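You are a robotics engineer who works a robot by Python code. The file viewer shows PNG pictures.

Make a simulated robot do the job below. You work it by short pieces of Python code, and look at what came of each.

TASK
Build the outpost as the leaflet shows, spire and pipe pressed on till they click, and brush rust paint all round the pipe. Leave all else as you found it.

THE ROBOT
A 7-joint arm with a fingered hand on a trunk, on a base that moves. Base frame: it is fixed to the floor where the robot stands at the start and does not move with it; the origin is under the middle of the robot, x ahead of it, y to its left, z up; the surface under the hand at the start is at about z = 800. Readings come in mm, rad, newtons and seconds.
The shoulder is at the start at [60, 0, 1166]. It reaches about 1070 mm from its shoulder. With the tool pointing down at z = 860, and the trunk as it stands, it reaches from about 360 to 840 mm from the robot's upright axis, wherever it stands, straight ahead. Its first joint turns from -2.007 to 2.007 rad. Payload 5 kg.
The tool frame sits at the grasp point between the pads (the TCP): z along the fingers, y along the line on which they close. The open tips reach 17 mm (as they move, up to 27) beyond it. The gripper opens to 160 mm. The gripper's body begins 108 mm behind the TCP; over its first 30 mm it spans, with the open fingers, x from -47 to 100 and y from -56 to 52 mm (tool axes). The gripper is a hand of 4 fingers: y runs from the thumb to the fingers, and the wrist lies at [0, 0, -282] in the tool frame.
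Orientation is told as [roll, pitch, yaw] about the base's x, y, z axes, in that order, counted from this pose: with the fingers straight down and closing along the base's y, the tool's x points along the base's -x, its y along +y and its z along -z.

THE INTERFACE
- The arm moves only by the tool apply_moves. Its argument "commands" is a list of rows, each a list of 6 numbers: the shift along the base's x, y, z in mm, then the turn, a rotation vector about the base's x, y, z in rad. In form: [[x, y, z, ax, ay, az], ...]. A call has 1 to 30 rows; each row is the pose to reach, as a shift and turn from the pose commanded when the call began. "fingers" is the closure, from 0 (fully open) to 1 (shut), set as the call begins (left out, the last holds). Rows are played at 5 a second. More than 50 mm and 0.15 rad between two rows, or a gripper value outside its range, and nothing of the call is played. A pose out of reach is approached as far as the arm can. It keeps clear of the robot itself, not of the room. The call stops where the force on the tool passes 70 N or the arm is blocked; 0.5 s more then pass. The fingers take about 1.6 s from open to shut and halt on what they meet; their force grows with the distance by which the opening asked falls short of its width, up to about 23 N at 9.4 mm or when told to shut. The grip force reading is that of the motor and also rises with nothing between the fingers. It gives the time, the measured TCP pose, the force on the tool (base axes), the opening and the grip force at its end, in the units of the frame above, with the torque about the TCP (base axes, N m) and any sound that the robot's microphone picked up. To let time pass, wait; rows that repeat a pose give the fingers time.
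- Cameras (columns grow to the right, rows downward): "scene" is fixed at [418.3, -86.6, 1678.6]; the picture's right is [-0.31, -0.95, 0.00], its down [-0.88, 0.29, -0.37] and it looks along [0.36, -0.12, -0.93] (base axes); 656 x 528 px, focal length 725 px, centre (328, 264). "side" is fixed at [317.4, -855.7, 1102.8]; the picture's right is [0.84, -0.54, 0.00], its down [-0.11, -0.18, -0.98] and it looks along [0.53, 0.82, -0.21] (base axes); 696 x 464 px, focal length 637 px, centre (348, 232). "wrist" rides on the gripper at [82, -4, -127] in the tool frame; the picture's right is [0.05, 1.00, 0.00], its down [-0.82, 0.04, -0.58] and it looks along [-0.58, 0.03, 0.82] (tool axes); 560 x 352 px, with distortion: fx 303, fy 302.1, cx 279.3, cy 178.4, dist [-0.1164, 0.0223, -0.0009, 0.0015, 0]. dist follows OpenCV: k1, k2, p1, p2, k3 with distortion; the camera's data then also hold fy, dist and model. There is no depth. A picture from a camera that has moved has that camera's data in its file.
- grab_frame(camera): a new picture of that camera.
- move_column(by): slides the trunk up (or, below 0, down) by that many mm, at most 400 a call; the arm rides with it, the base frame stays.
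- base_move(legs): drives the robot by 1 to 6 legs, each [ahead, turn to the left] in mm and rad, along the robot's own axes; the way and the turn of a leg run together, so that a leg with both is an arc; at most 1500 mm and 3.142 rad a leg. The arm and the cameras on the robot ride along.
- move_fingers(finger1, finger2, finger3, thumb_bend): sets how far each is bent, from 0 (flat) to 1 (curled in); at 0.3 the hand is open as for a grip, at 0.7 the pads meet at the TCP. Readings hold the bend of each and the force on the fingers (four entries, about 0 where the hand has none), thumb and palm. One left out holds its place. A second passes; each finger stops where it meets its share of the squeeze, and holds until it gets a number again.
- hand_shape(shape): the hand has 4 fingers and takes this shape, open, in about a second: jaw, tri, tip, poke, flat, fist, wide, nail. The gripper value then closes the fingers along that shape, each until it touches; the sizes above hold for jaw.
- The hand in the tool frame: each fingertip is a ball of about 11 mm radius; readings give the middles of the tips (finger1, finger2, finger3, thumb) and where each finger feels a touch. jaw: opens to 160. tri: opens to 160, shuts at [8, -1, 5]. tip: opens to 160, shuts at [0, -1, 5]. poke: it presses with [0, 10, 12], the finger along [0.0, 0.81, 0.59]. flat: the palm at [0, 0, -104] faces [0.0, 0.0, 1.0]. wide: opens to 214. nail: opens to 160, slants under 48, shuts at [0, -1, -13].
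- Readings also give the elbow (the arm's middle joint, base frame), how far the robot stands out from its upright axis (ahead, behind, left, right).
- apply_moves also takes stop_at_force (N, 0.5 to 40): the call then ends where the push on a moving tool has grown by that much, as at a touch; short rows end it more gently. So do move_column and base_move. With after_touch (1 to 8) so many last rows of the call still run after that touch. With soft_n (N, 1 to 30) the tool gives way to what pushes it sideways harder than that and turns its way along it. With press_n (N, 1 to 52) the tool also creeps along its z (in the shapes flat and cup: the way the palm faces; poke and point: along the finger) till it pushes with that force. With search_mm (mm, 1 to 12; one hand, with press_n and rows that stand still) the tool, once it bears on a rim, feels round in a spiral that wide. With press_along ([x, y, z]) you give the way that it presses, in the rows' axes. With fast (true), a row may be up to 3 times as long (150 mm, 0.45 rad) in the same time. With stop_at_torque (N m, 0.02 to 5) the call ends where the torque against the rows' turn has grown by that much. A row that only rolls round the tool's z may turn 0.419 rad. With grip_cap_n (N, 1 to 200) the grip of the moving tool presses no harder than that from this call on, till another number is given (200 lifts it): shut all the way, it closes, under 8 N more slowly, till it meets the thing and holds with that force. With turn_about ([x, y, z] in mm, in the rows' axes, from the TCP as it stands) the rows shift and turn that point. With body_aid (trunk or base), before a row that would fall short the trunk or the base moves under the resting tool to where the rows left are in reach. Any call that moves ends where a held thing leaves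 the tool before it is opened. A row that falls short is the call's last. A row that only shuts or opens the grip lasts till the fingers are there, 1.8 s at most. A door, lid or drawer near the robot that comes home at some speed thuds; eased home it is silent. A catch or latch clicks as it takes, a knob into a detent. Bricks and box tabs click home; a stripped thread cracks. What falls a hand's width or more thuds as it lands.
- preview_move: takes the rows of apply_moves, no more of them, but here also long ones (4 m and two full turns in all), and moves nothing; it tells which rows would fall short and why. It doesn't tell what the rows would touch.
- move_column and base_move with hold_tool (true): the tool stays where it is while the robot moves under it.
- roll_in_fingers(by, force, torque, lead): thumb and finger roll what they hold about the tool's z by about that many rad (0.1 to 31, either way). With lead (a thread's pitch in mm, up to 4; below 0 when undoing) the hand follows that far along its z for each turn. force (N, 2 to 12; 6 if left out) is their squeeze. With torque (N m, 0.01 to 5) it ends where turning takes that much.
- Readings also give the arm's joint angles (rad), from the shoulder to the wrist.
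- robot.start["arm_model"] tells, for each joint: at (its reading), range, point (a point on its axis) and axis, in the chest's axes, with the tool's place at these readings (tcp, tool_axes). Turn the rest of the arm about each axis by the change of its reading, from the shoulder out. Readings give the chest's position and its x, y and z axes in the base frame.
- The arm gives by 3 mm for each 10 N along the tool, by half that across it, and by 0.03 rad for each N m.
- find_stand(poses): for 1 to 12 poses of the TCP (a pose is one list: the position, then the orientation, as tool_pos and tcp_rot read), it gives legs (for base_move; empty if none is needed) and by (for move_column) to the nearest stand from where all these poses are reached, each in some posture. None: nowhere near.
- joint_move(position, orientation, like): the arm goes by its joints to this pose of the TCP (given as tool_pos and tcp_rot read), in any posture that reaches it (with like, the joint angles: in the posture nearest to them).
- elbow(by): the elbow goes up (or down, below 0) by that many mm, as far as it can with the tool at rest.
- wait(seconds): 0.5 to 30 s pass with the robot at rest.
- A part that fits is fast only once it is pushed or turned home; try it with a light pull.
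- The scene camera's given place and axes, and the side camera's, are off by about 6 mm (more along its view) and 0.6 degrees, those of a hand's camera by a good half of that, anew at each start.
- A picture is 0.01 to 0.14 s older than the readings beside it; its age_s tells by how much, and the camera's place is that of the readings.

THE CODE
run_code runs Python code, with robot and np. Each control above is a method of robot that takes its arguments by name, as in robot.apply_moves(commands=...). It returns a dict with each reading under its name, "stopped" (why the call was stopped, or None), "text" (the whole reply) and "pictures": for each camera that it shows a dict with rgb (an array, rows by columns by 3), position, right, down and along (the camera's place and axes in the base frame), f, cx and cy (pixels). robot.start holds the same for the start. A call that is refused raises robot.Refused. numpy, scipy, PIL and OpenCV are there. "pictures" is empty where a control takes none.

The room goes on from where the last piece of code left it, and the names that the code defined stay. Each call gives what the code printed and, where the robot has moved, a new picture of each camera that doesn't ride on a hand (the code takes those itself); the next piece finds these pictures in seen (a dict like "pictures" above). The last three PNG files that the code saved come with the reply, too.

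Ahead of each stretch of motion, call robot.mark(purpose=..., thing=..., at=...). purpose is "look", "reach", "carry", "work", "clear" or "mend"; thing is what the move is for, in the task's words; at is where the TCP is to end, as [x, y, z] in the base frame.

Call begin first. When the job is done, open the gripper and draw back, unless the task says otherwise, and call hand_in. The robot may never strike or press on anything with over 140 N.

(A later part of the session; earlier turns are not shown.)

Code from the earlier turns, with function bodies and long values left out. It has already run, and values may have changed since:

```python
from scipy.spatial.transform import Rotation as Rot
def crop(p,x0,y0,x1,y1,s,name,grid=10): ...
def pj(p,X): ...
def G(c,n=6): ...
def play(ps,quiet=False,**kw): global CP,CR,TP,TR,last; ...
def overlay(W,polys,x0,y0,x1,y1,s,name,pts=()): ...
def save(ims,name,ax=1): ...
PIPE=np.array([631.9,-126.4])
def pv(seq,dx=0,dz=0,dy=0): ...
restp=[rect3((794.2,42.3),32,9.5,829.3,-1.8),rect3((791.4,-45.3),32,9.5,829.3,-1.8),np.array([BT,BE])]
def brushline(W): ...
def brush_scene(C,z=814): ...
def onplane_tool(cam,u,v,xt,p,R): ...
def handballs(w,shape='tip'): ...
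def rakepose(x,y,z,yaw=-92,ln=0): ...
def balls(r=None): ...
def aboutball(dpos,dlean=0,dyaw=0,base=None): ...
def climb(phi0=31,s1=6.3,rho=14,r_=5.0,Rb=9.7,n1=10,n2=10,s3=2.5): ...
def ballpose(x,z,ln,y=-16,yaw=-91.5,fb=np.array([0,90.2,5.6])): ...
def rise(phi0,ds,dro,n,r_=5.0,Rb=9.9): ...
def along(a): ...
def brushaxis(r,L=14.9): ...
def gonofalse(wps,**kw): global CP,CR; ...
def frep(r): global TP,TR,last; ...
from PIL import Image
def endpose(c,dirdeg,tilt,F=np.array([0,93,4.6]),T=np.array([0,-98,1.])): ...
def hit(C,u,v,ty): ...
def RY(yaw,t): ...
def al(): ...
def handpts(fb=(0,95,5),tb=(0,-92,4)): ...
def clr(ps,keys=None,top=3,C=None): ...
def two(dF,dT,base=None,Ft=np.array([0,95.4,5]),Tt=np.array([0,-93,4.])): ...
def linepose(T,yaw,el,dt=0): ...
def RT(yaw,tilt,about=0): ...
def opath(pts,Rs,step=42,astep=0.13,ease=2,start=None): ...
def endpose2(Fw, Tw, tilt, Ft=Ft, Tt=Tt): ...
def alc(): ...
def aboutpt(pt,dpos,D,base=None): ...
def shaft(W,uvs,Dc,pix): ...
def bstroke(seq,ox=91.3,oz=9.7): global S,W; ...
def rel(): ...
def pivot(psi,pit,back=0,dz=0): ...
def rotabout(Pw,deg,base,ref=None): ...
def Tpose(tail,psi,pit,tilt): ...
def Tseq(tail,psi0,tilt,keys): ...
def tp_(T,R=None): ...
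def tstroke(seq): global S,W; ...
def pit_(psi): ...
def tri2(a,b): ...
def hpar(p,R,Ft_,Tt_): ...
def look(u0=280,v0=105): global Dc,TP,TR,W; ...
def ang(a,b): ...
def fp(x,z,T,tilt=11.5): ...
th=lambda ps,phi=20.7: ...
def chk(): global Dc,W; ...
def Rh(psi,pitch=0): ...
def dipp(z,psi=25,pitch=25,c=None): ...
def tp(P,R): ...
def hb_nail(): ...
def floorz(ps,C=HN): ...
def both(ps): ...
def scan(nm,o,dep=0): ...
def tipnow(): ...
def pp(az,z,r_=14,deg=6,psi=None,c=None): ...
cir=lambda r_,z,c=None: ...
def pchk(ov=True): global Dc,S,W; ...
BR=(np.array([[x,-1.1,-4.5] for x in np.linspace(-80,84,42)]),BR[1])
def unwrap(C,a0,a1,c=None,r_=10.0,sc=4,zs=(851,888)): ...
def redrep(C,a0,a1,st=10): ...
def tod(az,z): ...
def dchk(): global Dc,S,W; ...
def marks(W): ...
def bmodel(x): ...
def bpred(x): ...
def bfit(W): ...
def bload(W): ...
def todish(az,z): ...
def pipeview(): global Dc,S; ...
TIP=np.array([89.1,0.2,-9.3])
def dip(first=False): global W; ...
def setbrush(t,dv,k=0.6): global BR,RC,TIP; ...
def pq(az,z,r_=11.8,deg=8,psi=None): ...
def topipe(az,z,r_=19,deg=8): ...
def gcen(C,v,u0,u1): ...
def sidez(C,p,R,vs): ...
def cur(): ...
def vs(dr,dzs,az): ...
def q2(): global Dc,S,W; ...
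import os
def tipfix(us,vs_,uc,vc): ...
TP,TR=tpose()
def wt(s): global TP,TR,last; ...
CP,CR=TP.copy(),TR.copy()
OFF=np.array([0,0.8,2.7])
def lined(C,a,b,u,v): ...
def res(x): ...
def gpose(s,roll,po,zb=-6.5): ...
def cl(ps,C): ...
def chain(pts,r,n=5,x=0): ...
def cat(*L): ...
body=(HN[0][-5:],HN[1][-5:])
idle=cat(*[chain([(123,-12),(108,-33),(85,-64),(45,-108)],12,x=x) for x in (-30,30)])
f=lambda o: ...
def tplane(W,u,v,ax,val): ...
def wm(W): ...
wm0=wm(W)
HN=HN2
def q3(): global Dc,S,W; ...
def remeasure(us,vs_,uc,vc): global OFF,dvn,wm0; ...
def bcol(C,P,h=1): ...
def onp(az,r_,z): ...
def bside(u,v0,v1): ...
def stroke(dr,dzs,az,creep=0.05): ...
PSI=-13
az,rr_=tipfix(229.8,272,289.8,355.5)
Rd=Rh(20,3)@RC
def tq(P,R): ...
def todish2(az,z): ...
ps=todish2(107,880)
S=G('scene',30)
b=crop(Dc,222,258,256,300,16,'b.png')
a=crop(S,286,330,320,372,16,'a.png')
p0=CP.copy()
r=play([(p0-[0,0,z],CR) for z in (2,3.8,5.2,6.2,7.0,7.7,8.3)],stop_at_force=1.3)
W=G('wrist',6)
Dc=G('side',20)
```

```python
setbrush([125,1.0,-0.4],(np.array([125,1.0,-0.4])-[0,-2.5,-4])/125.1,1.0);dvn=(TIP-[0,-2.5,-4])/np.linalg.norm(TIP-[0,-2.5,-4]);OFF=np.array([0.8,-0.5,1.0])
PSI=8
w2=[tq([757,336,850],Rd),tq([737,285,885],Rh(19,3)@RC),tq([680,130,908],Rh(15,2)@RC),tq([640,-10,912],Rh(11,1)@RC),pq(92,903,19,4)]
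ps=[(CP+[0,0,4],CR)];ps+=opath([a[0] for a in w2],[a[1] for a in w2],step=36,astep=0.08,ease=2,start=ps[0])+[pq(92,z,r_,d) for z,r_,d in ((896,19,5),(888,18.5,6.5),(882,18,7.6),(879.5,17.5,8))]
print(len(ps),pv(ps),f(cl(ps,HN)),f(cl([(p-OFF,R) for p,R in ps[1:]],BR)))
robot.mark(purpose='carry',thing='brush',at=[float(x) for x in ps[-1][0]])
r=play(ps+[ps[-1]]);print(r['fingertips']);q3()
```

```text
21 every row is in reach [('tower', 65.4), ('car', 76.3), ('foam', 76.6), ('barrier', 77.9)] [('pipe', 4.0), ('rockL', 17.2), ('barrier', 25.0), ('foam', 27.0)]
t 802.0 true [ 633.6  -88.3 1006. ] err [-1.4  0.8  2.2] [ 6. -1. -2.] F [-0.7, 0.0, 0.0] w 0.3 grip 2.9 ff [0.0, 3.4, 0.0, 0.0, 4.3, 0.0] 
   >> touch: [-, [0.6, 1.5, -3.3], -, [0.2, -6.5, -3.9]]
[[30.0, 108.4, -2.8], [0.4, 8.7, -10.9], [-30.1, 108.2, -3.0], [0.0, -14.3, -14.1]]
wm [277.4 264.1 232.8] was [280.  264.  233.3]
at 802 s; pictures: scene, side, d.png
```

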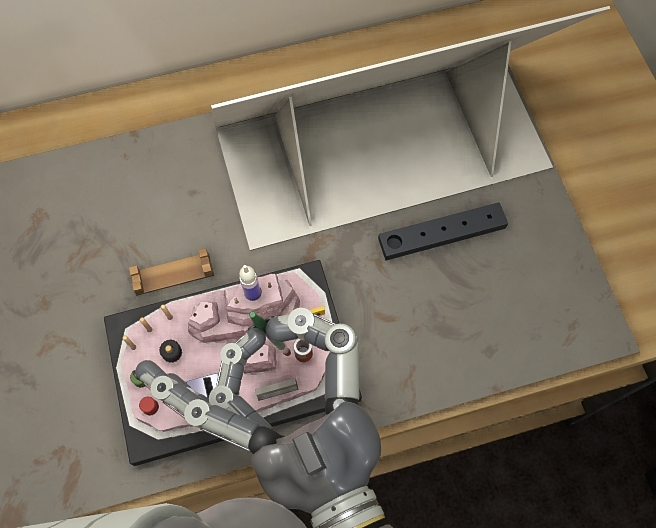

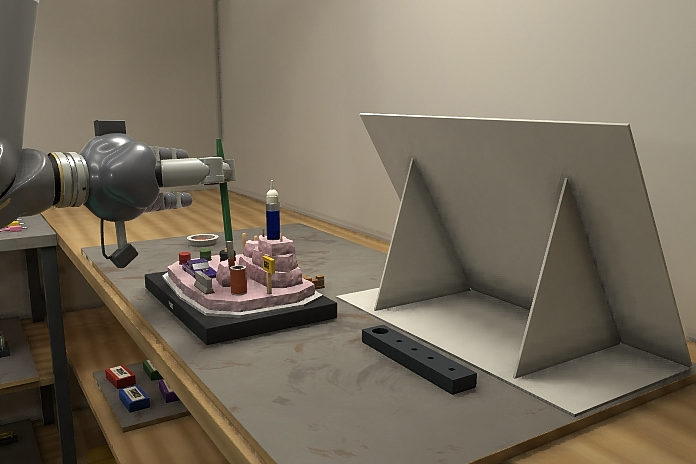

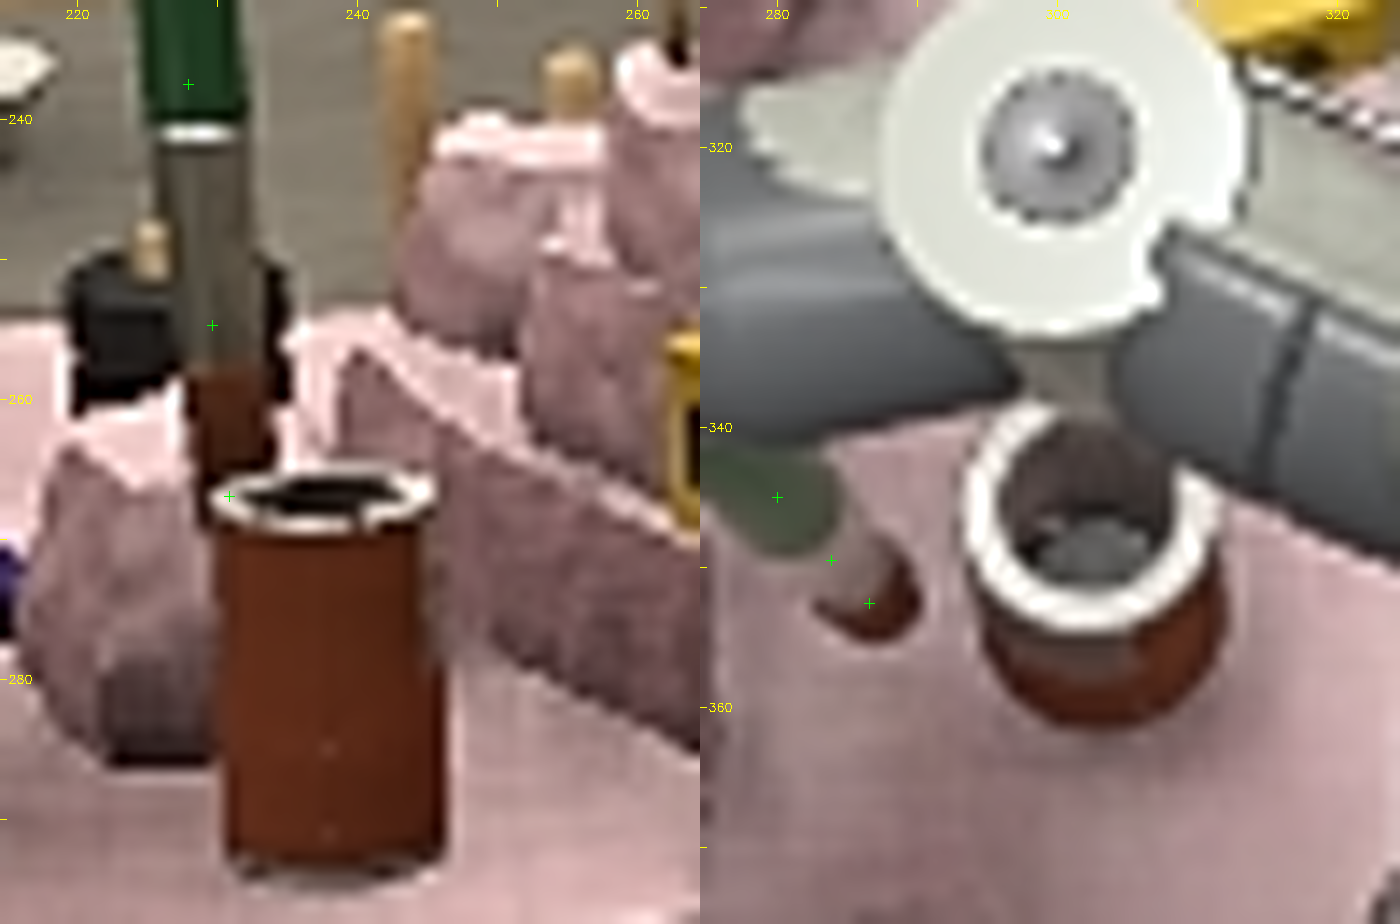

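```python
az,rr_=tipfix(231.5,270.3,287.3,352.7);bside(230.7,259,264)
robot.mark(purpose='work',thing='pipe',at=[float(x) for x in CP+[0,-5,0]])
r=stroke(rr_-13.0,[-3,-6.5,-10,-13,-14.5,-11.5,-8,-4.5,-1,1],az+2,0.04);q3()
```

```text
[ 631.1 -108.6  878.1] [ 631.5 -108.7  878.2] az 92 r 18.1 true-cmd [-0.8  0.8 -2.3] true-TP [ 0.6 -0.8 -4.4]
bristles [69. 36. 21.] 1.94
t 804.7 true [ 632.8  -94.3 1005.3] err [-2.7  1.   0.5] [ 9. -1. -1.] F [-0.3, 0.4, 0.9] w 0.2 grip 3.0 ff [0.0, 3.7, 0.1, 0.0, 3.8, 0.0] 
   >> touch: [-, [4.5, 1.8, -3.4], -, [-1.1, -7.0, -4.7]]
TPtip [ 629.9 -113.5  881.8] cmd [ 632.5 -115.7  881.5] [[0.7, 9.6, -11.4], [0.0, -14.3, -14.1]]
wm [279.7 263.5 233.2] was [280.  264.  233.3]
at 805 s; pictures: scene, side, d.png
```

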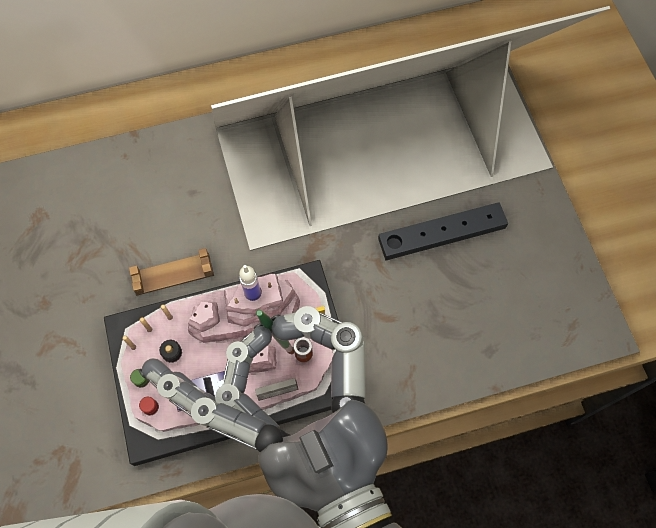

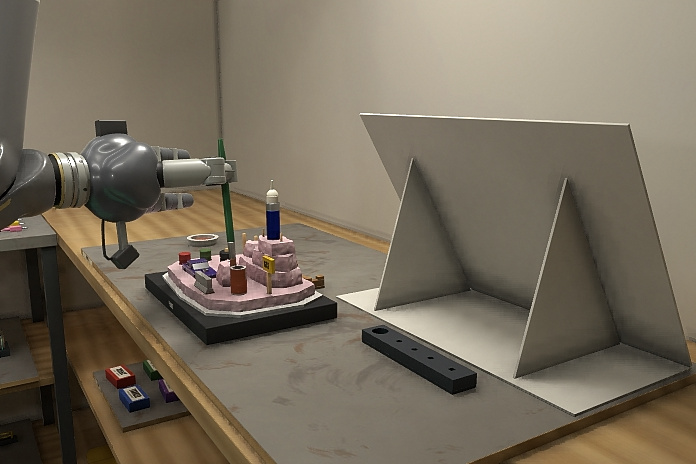

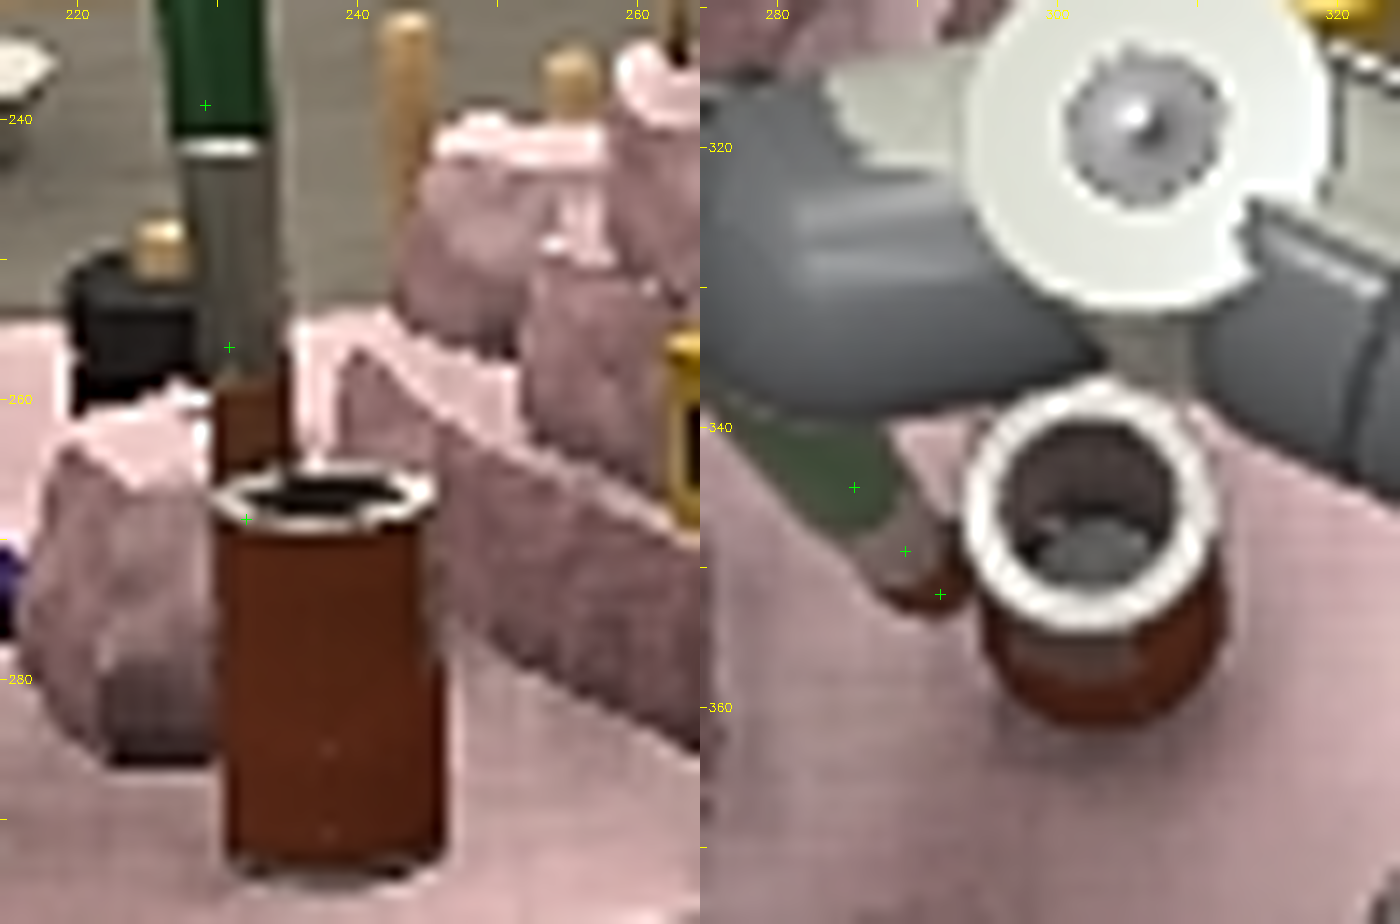

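```python
redrep(S,90,190);bside(232.6,260,264)
T=remeasure(233.6,271,291.5,350.8)
ps=[pq(a,z,r_,d,psi) for a,z,r_,d,psi in ((91,878.5,14.5,7.5,8),(99,879,16,7.8,10),(111,879,16.5,8,13),(123,879,16.5,8,16),(134,879,16.5,8,19),(141,879,16,8,21),(143,879,15.8,8,22))];PSI=22
print([(round(float(np.linalg.norm(a[0]-b[0])),1),round(Rot.from_matrix(a[1]@b[1].T).magnitude(),3)) for a,b in zip([(CP,CR)]+ps,ps)],f(cl(ps,HN))[:2],f(cl(ps,BR)),pv(ps))
robot.mark(purpose='work',thing='pipe',at=[float(x) for x in ps[-1][0]])
r=play(ps+[ps[-1]]);q3()
```

```text
az  [90, 100, 110, 120, 130, 140, 150, 160, 170, 180, 190]
up  [1.31, 1.28, 1.59, 1.64, 1.39, 1.37, 1.36, 1.36, 1.35, 1.39, 1.87]
low [1.27, 1.59, 1.69, 1.8, 2.05, 2.09, 2.09, 2.11, 2.12, 1.98, 2.05]
bristles [77. 44. 28.] 1.745
[ 631.8 -113.7  878.3] [ 632.2 -113.8  878.4] az 90 r 13.0 tip in tool [126.4   0.7   1.7] tilt [1.4 3. ]
OFF [ 2.6 -2.1  1.7]
[(3.1, 0.028), (5.1, 0.039), (7.2, 0.058), (7.2, 0.058), (6.6, 0.057), (4.1, 0.038), (1.2, 0.018)] [('tower', 63.5), ('slab3', 76.9)] [('pipe', -0.5), ('barrier', 19.4), ('rockL', 20.9), ('foam', 27.8)] every row is in reach
t 806.6 true [ 609.4 -104.1 1006. ] err [-2.2  0.4  0.1] [ 3.  4. -2.] F [-0.2, 0.5, -0.9] w 0.2 grip 3.0 ff [0.0, 3.4, 0.0, 0.0, 3.7, 0.0] 
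   >> touch: [-, [0.5, 1.2, -3.4], -, [0.4, -7.0, -4.2]]
wm [278.  264.  232.3] was [279.7 263.5 233.2]
at 807 s; pictures: scene, side, d.png
```

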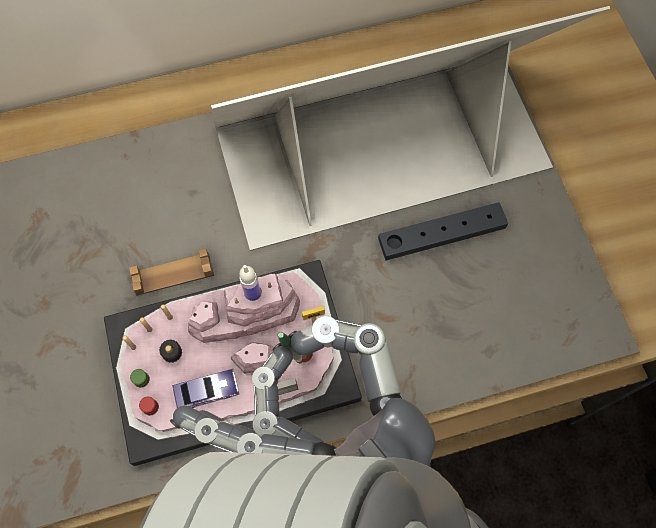

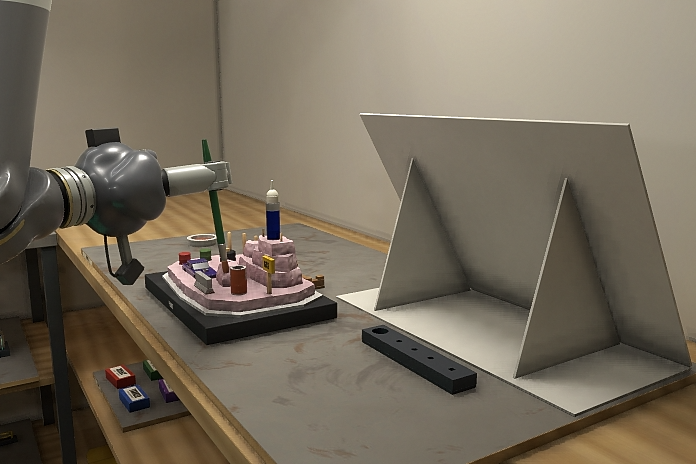

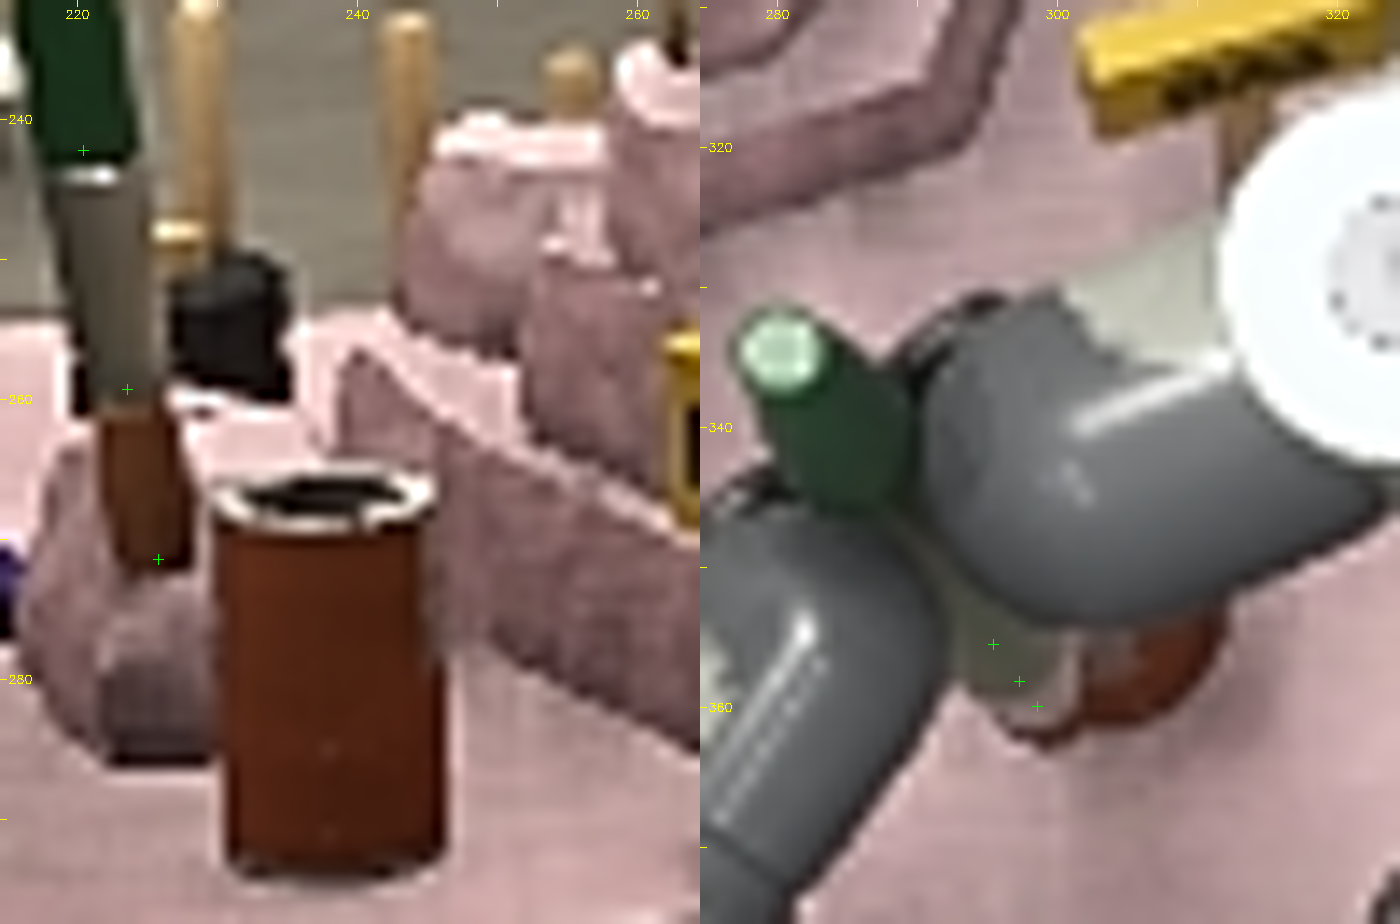

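```python
az,rr_=tipfix(225.8,272.3,299,360.2);bside(224.8,263,268)
r=stroke(rr_-13.0,[-3,-6.5,-10,-11.5,-8.5,-5,-1.5,0],az,0.04);q3()
```

```text
[ 619.  -118.7  879.7] [ 619.  -118.7  879.7] az 148 r 15.2 true-cmd [-2.9  0.3 -1. ] true-TP [-0.2 -0.4 -1. ]
bristles [77. 43. 25.] 1.784
t 808.9 true [ 612.8 -106.7 1006.9] err [-1.4 -0.6  1. ] [ 6.  2. -4.] F [-0.3, 0.0, 0.5] w 0.2 grip 3.9 ff [0.1, 3.3, 0.1, 0.1, 4.2, 0.0] 
   >> touch: [-, [0.2, 1.7, -3.0], -, [-3.9, -7.2, -3.5]]
TPtip [ 622.8 -120.6  881.6] cmd [ 624.5 -120.7  880.7] [[-0.2, 8.8, -10.8], [0.0, -14.3, -14.1]]
wm [278.8 264.3 231.8] was [279.7 263.5 233.2]
at 809 s; pictures: scene, side, d.png
```

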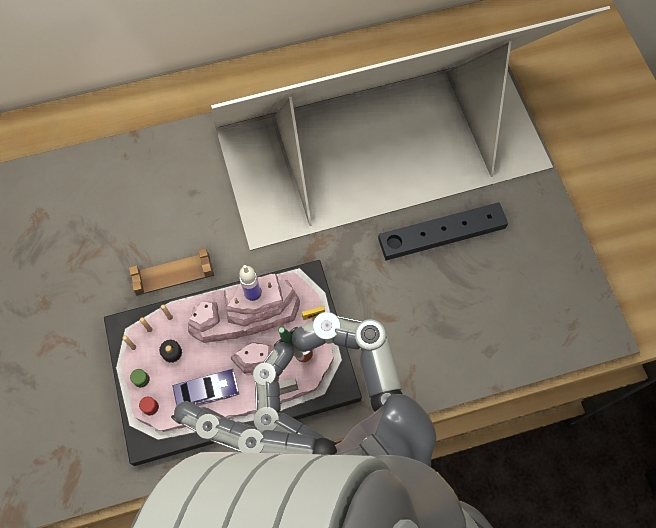

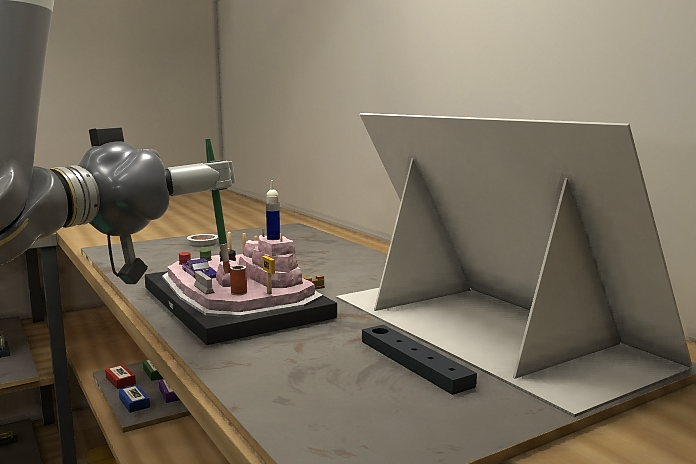

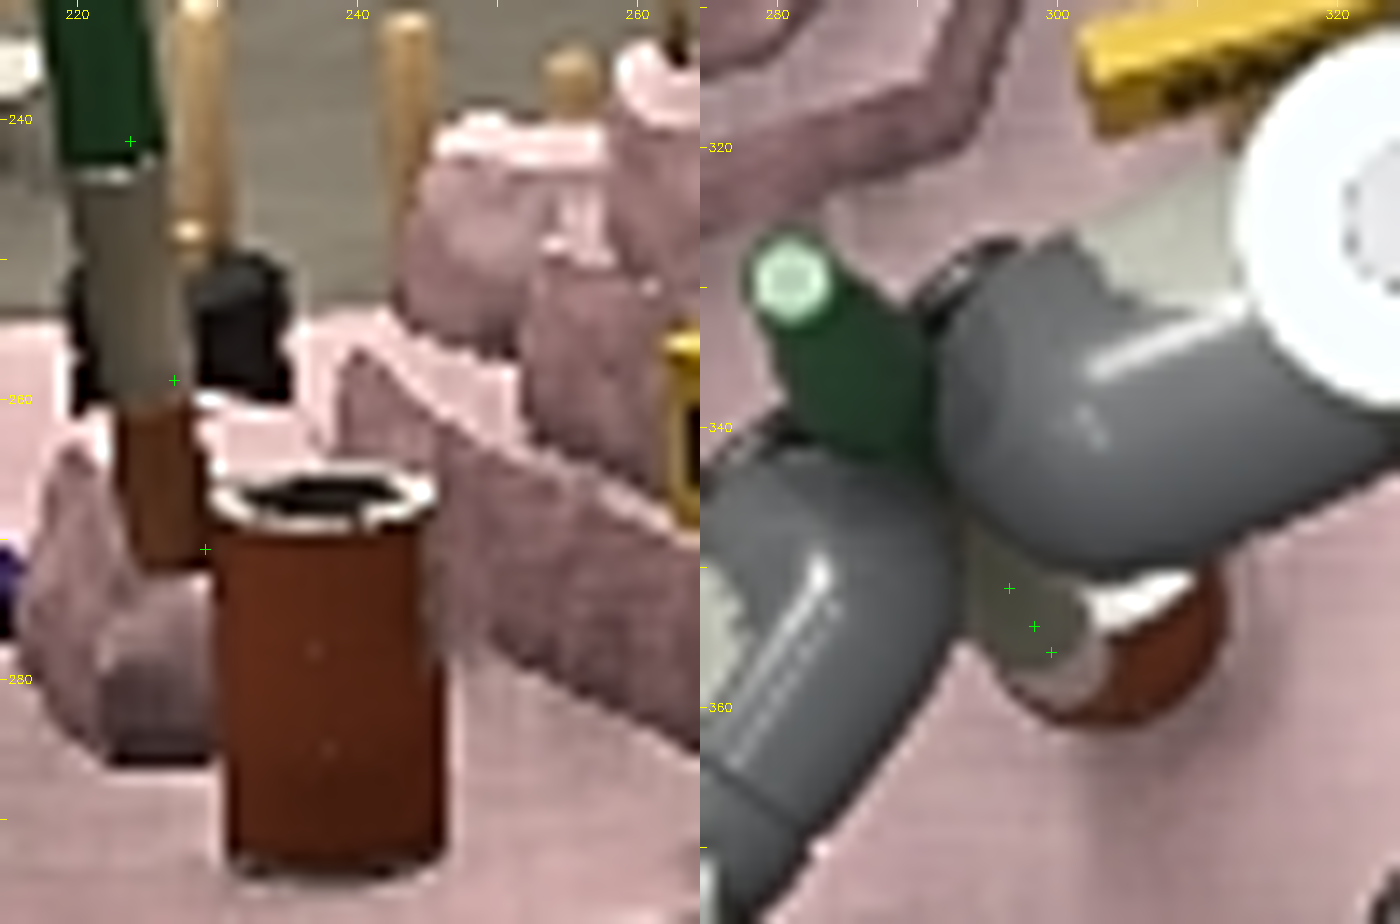

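```python
setbrush([126.3,0,0.3],(np.array([126.3,0,0.3])-[0,-2.5,-4])/126.4,1.0);dvn=(TIP-[0,-2.5,-4])/np.linalg.norm(TIP-[0,-2.5,-4]);OFF=np.array([1.6,-0.8,1.3])
w=[pq(148,881,15,8),pq(148,888,16,7),pq(148,897,13,4.5),pq(190,901,2,0.5),pq(325,899,13,3.5),pq(326,891,17,6),pq(326,883,17,7.5),pq(326,879.5,16.5,8)]
ps=opath([a[0] for a in w],[a[1] for a in w],step=11,astep=0.05,ease=1)
print(len(ps),pv(ps),f(cl(ps,HN))[:2],f(cl([(p-OFF,R) for p,R in ps[1:]],BR)))
robot.mark(purpose='work',thing='pipe',at=[float(x) for x in ps[-1][0]])
r=play(ps+[ps[-1]]);q3();redrep(S,90,200)
```

```text
10 every row is in reach [('tower', 57.7), ('foam', 69.5)] [('pipe', 3.5), ('sign', 9.3), ('barrier', 23.6), ('slab1', 25.3)]
t 811.2 true [ 664.4 -140.8 1007.2] err [-0.1  1.6  1.4] [4. 1. 0.] F [0.3, -1.0, -0.6] w 0.2 grip 2.8 ff [0.1, 3.3, 0.1, 0.1, 4.0, 0.0] 
   >> touch: [-, [0.1, 2.4, -3.6], -, [-1.4, -6.8, -3.5]]
wm [278.2 264.3 231.8] was [279.7 263.5 233.2]
az  [90, 100, 110, 120, 130, 140, 150, 160, 170, 180, 190, 200]
up  [0.99, 0.99, 1.0, 1.0, 0.99, 0.99, 0.99, 0.99, 0.99, 0.99, 0.99, 0.99]
low [1.0, 0.99, 0.99, 0.99, 0.99, 0.99, 0.99, 0.99, 0.99, 0.99, 0.99, 0.99]
at 811 s; pictures: scene, side, d.png
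```

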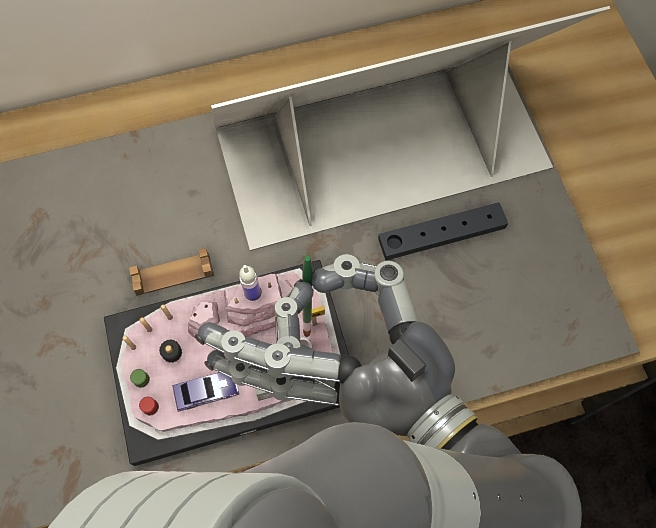

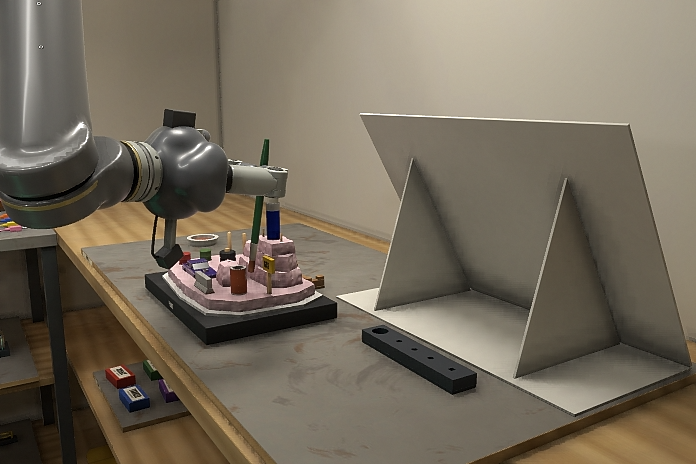

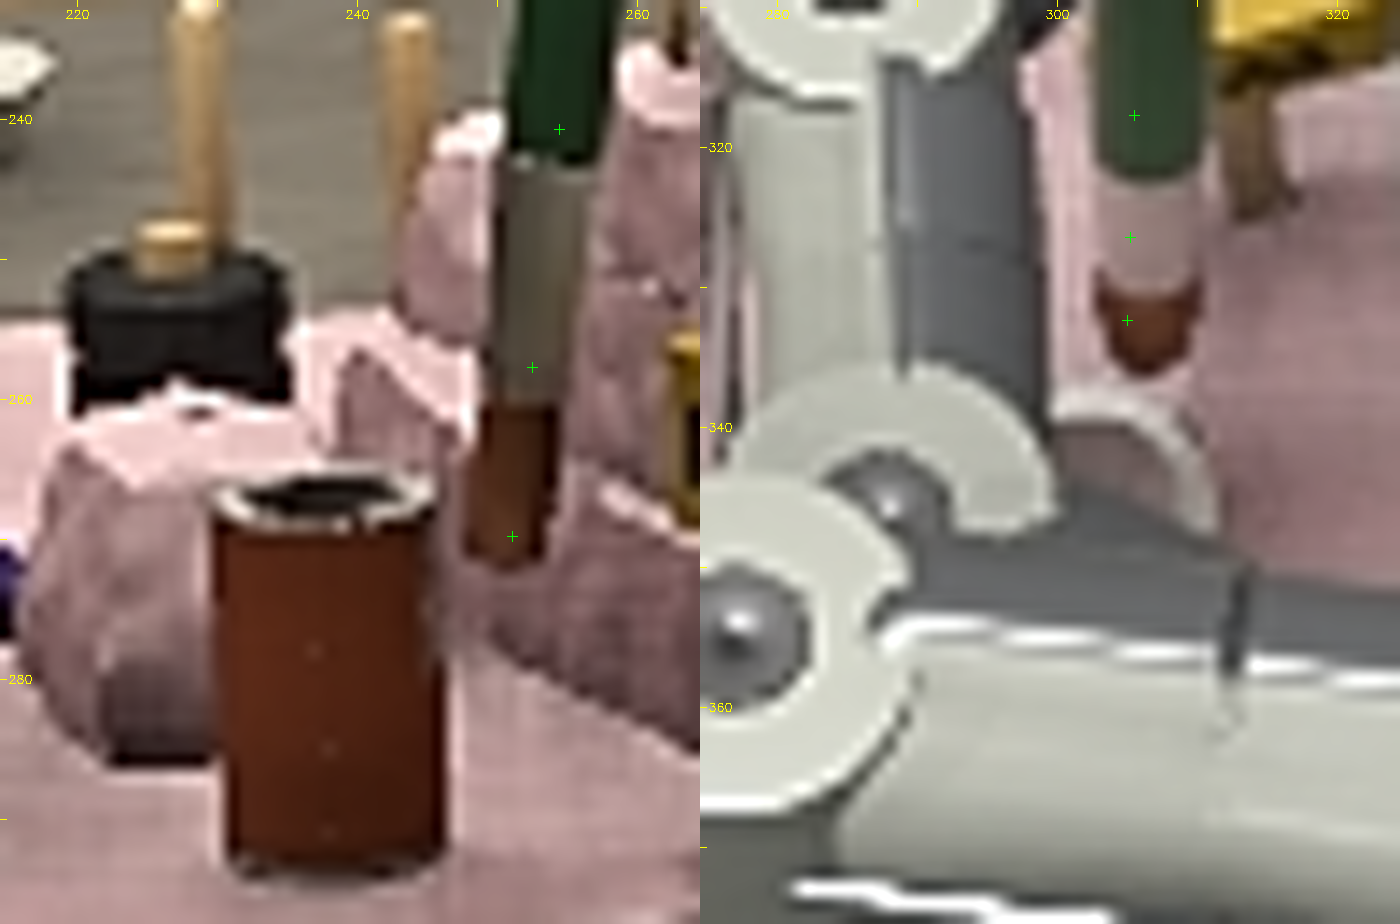

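```python
az,rr_=tipfix(250.4,272,306,333.7);bside(251.2,262,267)
r=stroke(rr_-12.9,[-3,-6.5,-10,-13,-14,-11,-7.5,-4,-1,0.5],az-3,0.045);q3();redrep(Dc,-100,-30)
```

```text
[ 645.6 -134.9  879.7] [ 645.8 -135.   879.8] az 329 r 16.0 true-cmd [-1.5  1.5 -1. ] true-TP [-1.2 -0.6 -2.5]
bristles [67. 37. 21.] 1.805
t 813.9 true [ 659.1 -139.8 1006. ] err [-1.8  0.2 -0.2] [ 3.  2. -2.] F [0.3, -0.5, 0.5] w 0.2 grip 3.5 ff [0.1, 3.3, 0.0, 0.0, 4.7, 0.0] 
   >> touch: [-, [-1.9, 1.6, -3.5], -, [4.1, -7.2, -3.7]]
TPtip [ 641.4 -133.4  881.1] cmd [ 643.5 -134.   881.3] [[-0.2, 8.8, -10.8], [0.0, -14.3, -14.1]]
wm [276.  264.8 233. ] was [279.7 263.5 233.2]
az  [-100, -90, -80, -70, -60, -50, -40, -30]
up  [2.25, 2.3, 2.34, 2.37, 2.47, 2.68, 2.14, 1.93]
low [2.33, 2.38, 2.4, 2.41, 2.51, 2.68, 2.8, 1.9]
at 814 s; pictures: scene, side, d.png
```

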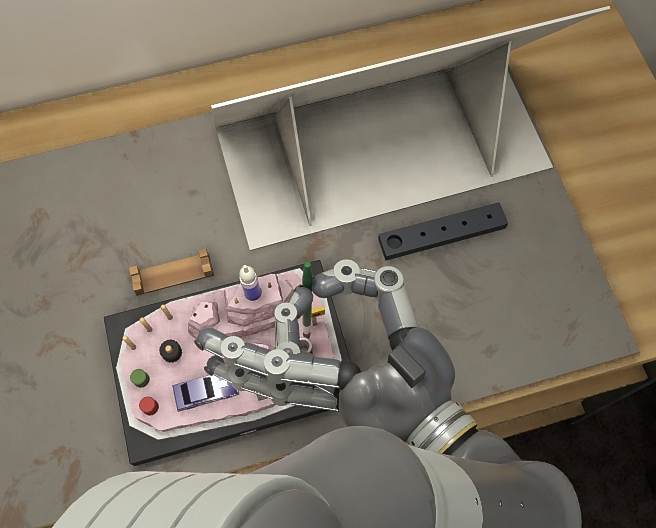

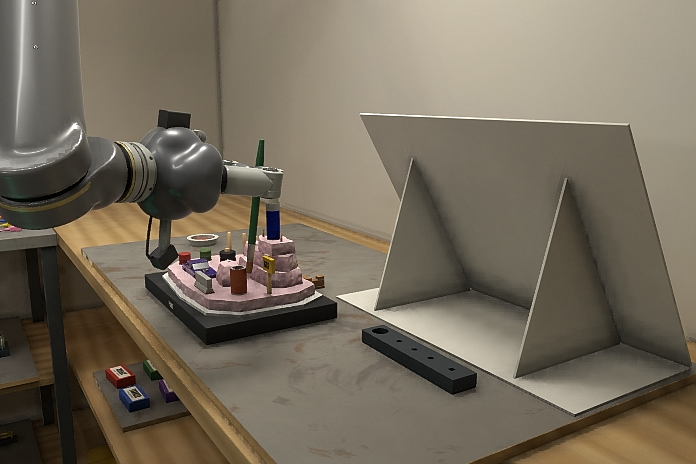

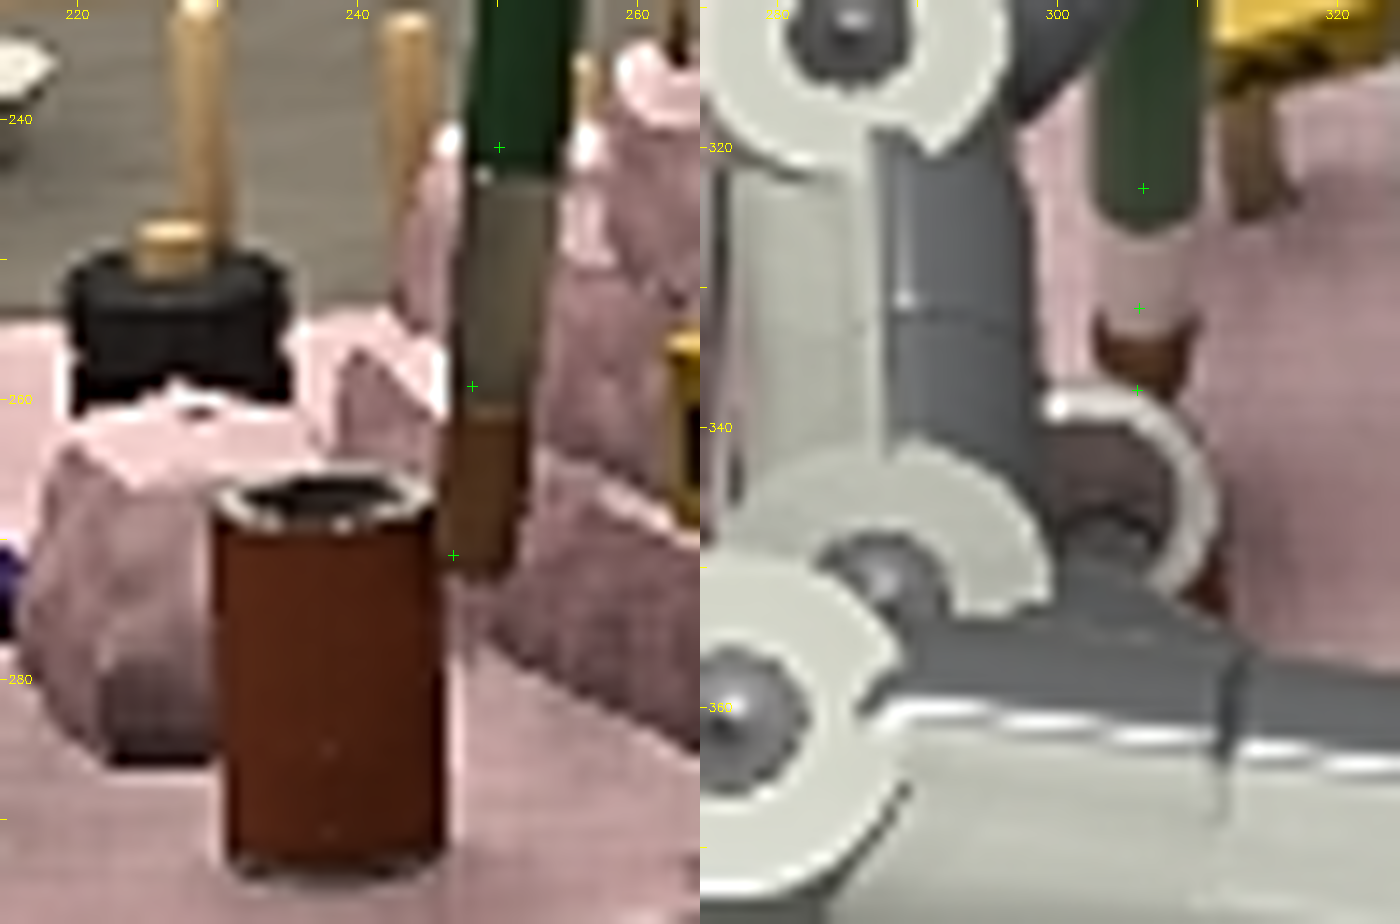

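```python
bside(249.3,263,268);T=remeasure(248.5,272.7,305.8,337)
print(restp)
W0=G('wrist',2);cp_=TR.T@(W0['position']-TP);cR=TR.T@np.stack([W0['right'],W0['down'],W0['along']],1)
def camat(p,R):
    C=dict(W0);C['position']=p+R@cp_;M=R@cR;C['right'],C['down'],C['along']=M[:,0],M[:,1],M[:,2];return C
def look(p,R):
    C=camat(p,R);d=C['position']-np.array([*PIPE,870]);return pj(C,[*PIPE,870])[0].round(0),'az',round(np.degrees(np.arctan2(d[1],d[0]))),'el',round(np.degrees(np.arctan2(d[2],np.hypot(*d[:2])))),'dist',round(np.linalg.norm(d))
for p,R in (((700,-20,1080),Rh(-60,70)),((720,-20,1070),Rh(-70,75)),((740,-10,1050),Rh(-80,80)),((760,0,1030),Rh(-90,85)),((740,-30,1060),Rh(-90,70)),((770,0,1000),Rh(-92,88)),((780,0,950),Rh(-92,90)),((750,-20,1050),Rh(-110,75))):
    p=np.array(p,float);print(p,look(p,R),f(cl([(p,R)],HN))[:2],f(cl([(p,R)],BR))[:1])
Image.fromarray(W0['rgb'].astype('u1')).resize((1120,704),Image.LANCZOS).save('w.png')
```

```text
bristles [74. 47. 27.] 1.585
[ 643.3 -134.   878.9] [ 642.5 -133.7  878.7] az 327 r 13.1 tip in tool [126.4  -1.    1.5] tilt [0.6 2.9]
OFF [ 2.1 -0.6  2.2]
[array([[810.3,  46.5, 829.3],
       [810. ,  37. , 829.3],
       [778.1,  38.1, 829.3],
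       [778.4,  47.6, 829.3]]), array([[807.5, -41.1, 829.3],
       [807.2, -50.6, 829.3],
       [775.3, -49.5, 829.3],
       [775.6, -40. , 829.3]]), array([[795.2,  82.9, 830.3],
       [790.6, -85.8, 829.5]])]
[ 700.  -20. 1080.] (array([174.,  39.]), 'az', 88, 'el', 55, 'dist', 371) [('stand', 102.5), ('tower', 110.2)] [('tower', 111.0)]
[ 720.  -20. 1070.] (array([170.,  70.]), 'az', 77, 'el', 54, 'dist', 375) [('stand', 78.8), ('tower', 101.8)] [('tower', 101.6)]
[ 740.  -10. 1050.] (array([164., 115.]), 'az', 68, 'el', 51, 'dist', 378) [('stand', 70.6), ('tower', 96.1)] [('tower', 89.0)]
[ 760.    0. 1030.] (array([163., 160.]), 'az', 60, 'el', 48, 'dist', 382) [('stand', 64.0), ('tower', 97.0)] [('tower', 83.7)]
[ 740.  -30. 1060.] (array([180.,  79.]), 'az', 64, 'el', 49, 'dist', 375) [('stand', 33.9), ('tower', 93.9)] [('tower', 94.2)]
[ 770.    0. 1000.] (array([150., 188.]), 'az', 57, 'el', 45, 'dist', 364) [('stand', 60.7), ('tower', 86.7)] [('tower', 75.8)]
[780.   0. 950.] (array([124., 225.]), 'az', 54, 'el', 39, 'dist', 334) [('stand', 58.2), ('p3', 68.0)] [('tower', 75.0)]
[ 750.  -20. 1050.] (array([212., 130.]), 'az', 54, 'el', 47, 'dist', 390) [('stand', 9.7), ('tower', 99.0)] [('tower', 85.9)]
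at 814 s; pictures: w.png
```

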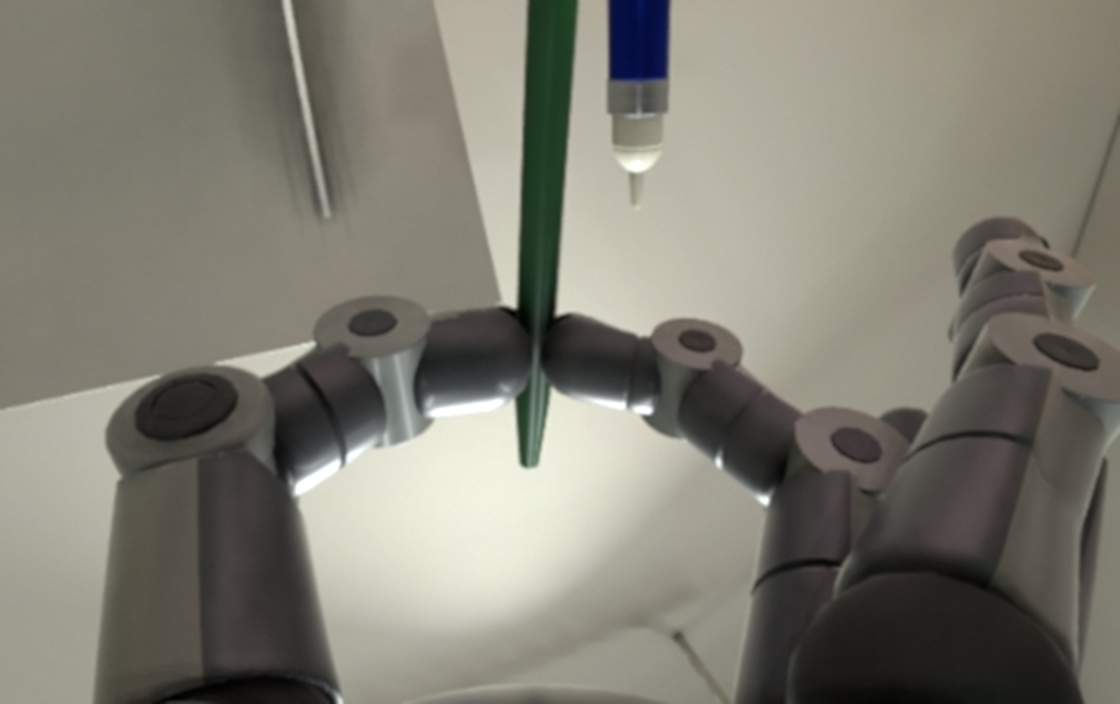

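```python
RA=np.array([792.75,-1.5,830.]);RDIR=np.array([np.cos(np.radians(88.15)),np.sin(np.radians(88.15)),0])
dvn=np.array([126.4,-0.2,0.5])-[0,-2.5,-4];dvn/=np.linalg.norm(dvn);setbrush([126.4,-0.2,0.5],dvn,1.0);PIN=np.array([0,-2.5,-4.])
HR=cat(body,*[chain([(109,-3),(100,-27),(81,-60),(45,-108)],11.5,x=x) for x in (-30,30)],idle,
       chain([(-14.3,-14),(-37,-20)],12.5),chain([(-37,-20),(-65,-52),(-45,-108)],14.5),chain([(-19,-14),(-41.5,-20)],12.5),chain([(-41.5,-20),(-68,-52)],14.5),chain([(9,-11),(36,-18),(60,-51),(45,-108)],12))
def restpose(y,h,lean_,pit):
    R=Rot.from_rotvec(np.radians(lean_)*RDIR).as_matrix()@Rh(-91.85,90-pit)@RC
    return RA+RDIR*(y+1.5)+[0,0,h]-R@PIN,R
p,R=restpose(-22,10,8,6);print(R@dvn,R[:,2],R[:,1])
out=[]
for y in (-16,-19,-22,-25):
  for ln in (0,3,5,7,9,11,13):
    for pit in (0,4,8):
      for h in range(0,26,1):
        q=[restpose(y,h,ln,pit)];o=cl(q,HR);m=min(o[0][1],floorz(q,HR))
        if m>=2.5: out.append((h,y,ln,pit,round(m,1),f(o)[:3],floorz(q,HR)));break
for o in sorted(out,key=lambda o:o[0])[:16]: print(o)
```

```text
[ 0.   1.  -0.1] [-0.1 -0.1 -1. ] [ 1.  -0.  -0.1]
(12, -16, 5, 4, 2.6, [('foam', 2.6), ('foamrear', 3.3), ('slab1', 4.7)], 6.7)
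(12, -16, 5, 8, 2.7, [('foam', 2.7), ('foamrear', 3.3), ('slab1', 4.4)], 4.5)
(12, -16, 7, 0, 2.8, [('foam', 3.7), ('foamrear', 4.5), ('slab1', 6.2)], 2.8)
(12, -16, 7, 4, 2.9, [('foam', 3.8), ('foamrear', 4.6), ('slab1', 6.5)], 2.9)
(12, -19, 5, 0, 2.6, [('foam', 2.6), ('foamrear', 3.3), ('slab1', 4.4)], 6.7)
(12, -19, 5, 4, 2.5, [('foam', 2.5), ('foamrear', 3.3), ('slab1', 4.4)], 6.7)
(12, -19, 7, 0, 2.8, [('foam', 3.9), ('foamrear', 4.5), ('slab1', 6.3)], 2.8)
(12, -19, 7, 4, 2.9, [('foam', 3.8), ('foamrear', 4.6), ('slab1', 6.2)], 2.9)
(12, -22, 5, 4, 2.5, [('foam', 2.5), ('foamrear', 3.3), ('slab1', 4.5)], 6.7)
(12, -22, 5, 8, 2.7, [('foam', 2.7), ('foamrear', 3.3), ('slab1', 4.3)], 4.5)
(12, -22, 7, 0, 2.8, [('foam', 3.7), ('foamrear', 4.6), ('slab1', 6.1)], 2.8)
(12, -22, 7, 4, 2.9, [('foam', 3.8), ('foamrear', 4.6), ('slab1', 6.4)], 2.9)
(12, -25, 5, 0, 2.6, [('foam', 2.6), ('rockS', 2.6), ('foamrear', 3.3)], 6.7)
(12, -25, 7, 0, 2.8, [('foam', 3.9), ('foamrear', 4.6), ('rockS', 5.0)], 2.8)
(12, -25, 7, 4, 2.9, [('foam', 3.8), ('foamrear', 4.6), ('slab1', 6.1)], 2.9)
(13, -16, 5, 0, 3.0, [('foam', 3.0), ('foamrear', 3.8), ('slab1', 4.8)], 7.7)
at 814 s; pictures: none, as the robot has not moved
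```

```python
w=[pq(327,881,15,7.6),pq(327,888,16.5,6),pq(327,900,16,3.5)]
w2=[(np.array([650,-105,1052.]),Rh(0,14)),(np.array([668,-55,1058.]),Rh(-38,40)),(np.array([712,-22,1046.]),Rh(-70,65)),(np.array([745,-10,1028.]),Rh(-86,78))]
ps=w+opath([a[0] for a in w2],[a[1] for a in w2],step=30,astep=0.11,ease=2,start=w[-1])
print(len(ps),pv(ps),f(cl(ps,HN)),f(cl([(p-OFF,R) for p,R in ps[1:]],BR)),f(cl(ps[4:],BR)),look(*ps[-1]))
for p,R in ps[::2]: print(p.round(0),(p+R@TIP).round(0))
q=opath([restpose(-20,50,6,7)[0],restpose(-20,12,6,7)[0]],[restpose(-20,50,6,7)[1]]*2,start=ps[-1]);print(pv(ps[2::3]+q))
```

```text
26 every row is in reach [('tower', 58.2), ('stand', 62.4), ('foam', 71.7), ('board', 78.9)] [('pipe', 5.1), ('sign', 10.5), ('slab1', 29.3), ('slab2', 32.5)] [('sign', 22.7), ('pipe', 24.3), ('slab3', 40.9), ('slab2', 43.0)] (array([166., 129.]), 'az', 65, 'el', 47, 'dist', 366)
[ 663. -140. 1008.] [ 647. -135.  883.]
[ 657. -136. 1028.] [ 647. -136.  902.]
[ 654. -128. 1036.] [ 640. -130.  910.]
[ 650. -112. 1049.] [ 625. -114.  925.]
[ 651.  -96. 1054.] [614. -92. 933.]
[ 654.  -82. 1056.] [605. -68. 940.]
[ 660.  -69. 1057.] [601. -41. 949.]
[ 667.  -57. 1058.] [603.  -9. 959.]
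[ 677.  -45. 1057.] [614.  23. 970.]
[ 690.  -35. 1053.] [634.  52. 980.]
[ 706.  -25. 1048.] [662.  78. 989.]
[ 724.  -17. 1040.] [696.  98. 997.]
[ 741.  -11. 1030.] [ 729.  111. 1001.]
every row is in reach
at 814 s; pictures: scene, side
```

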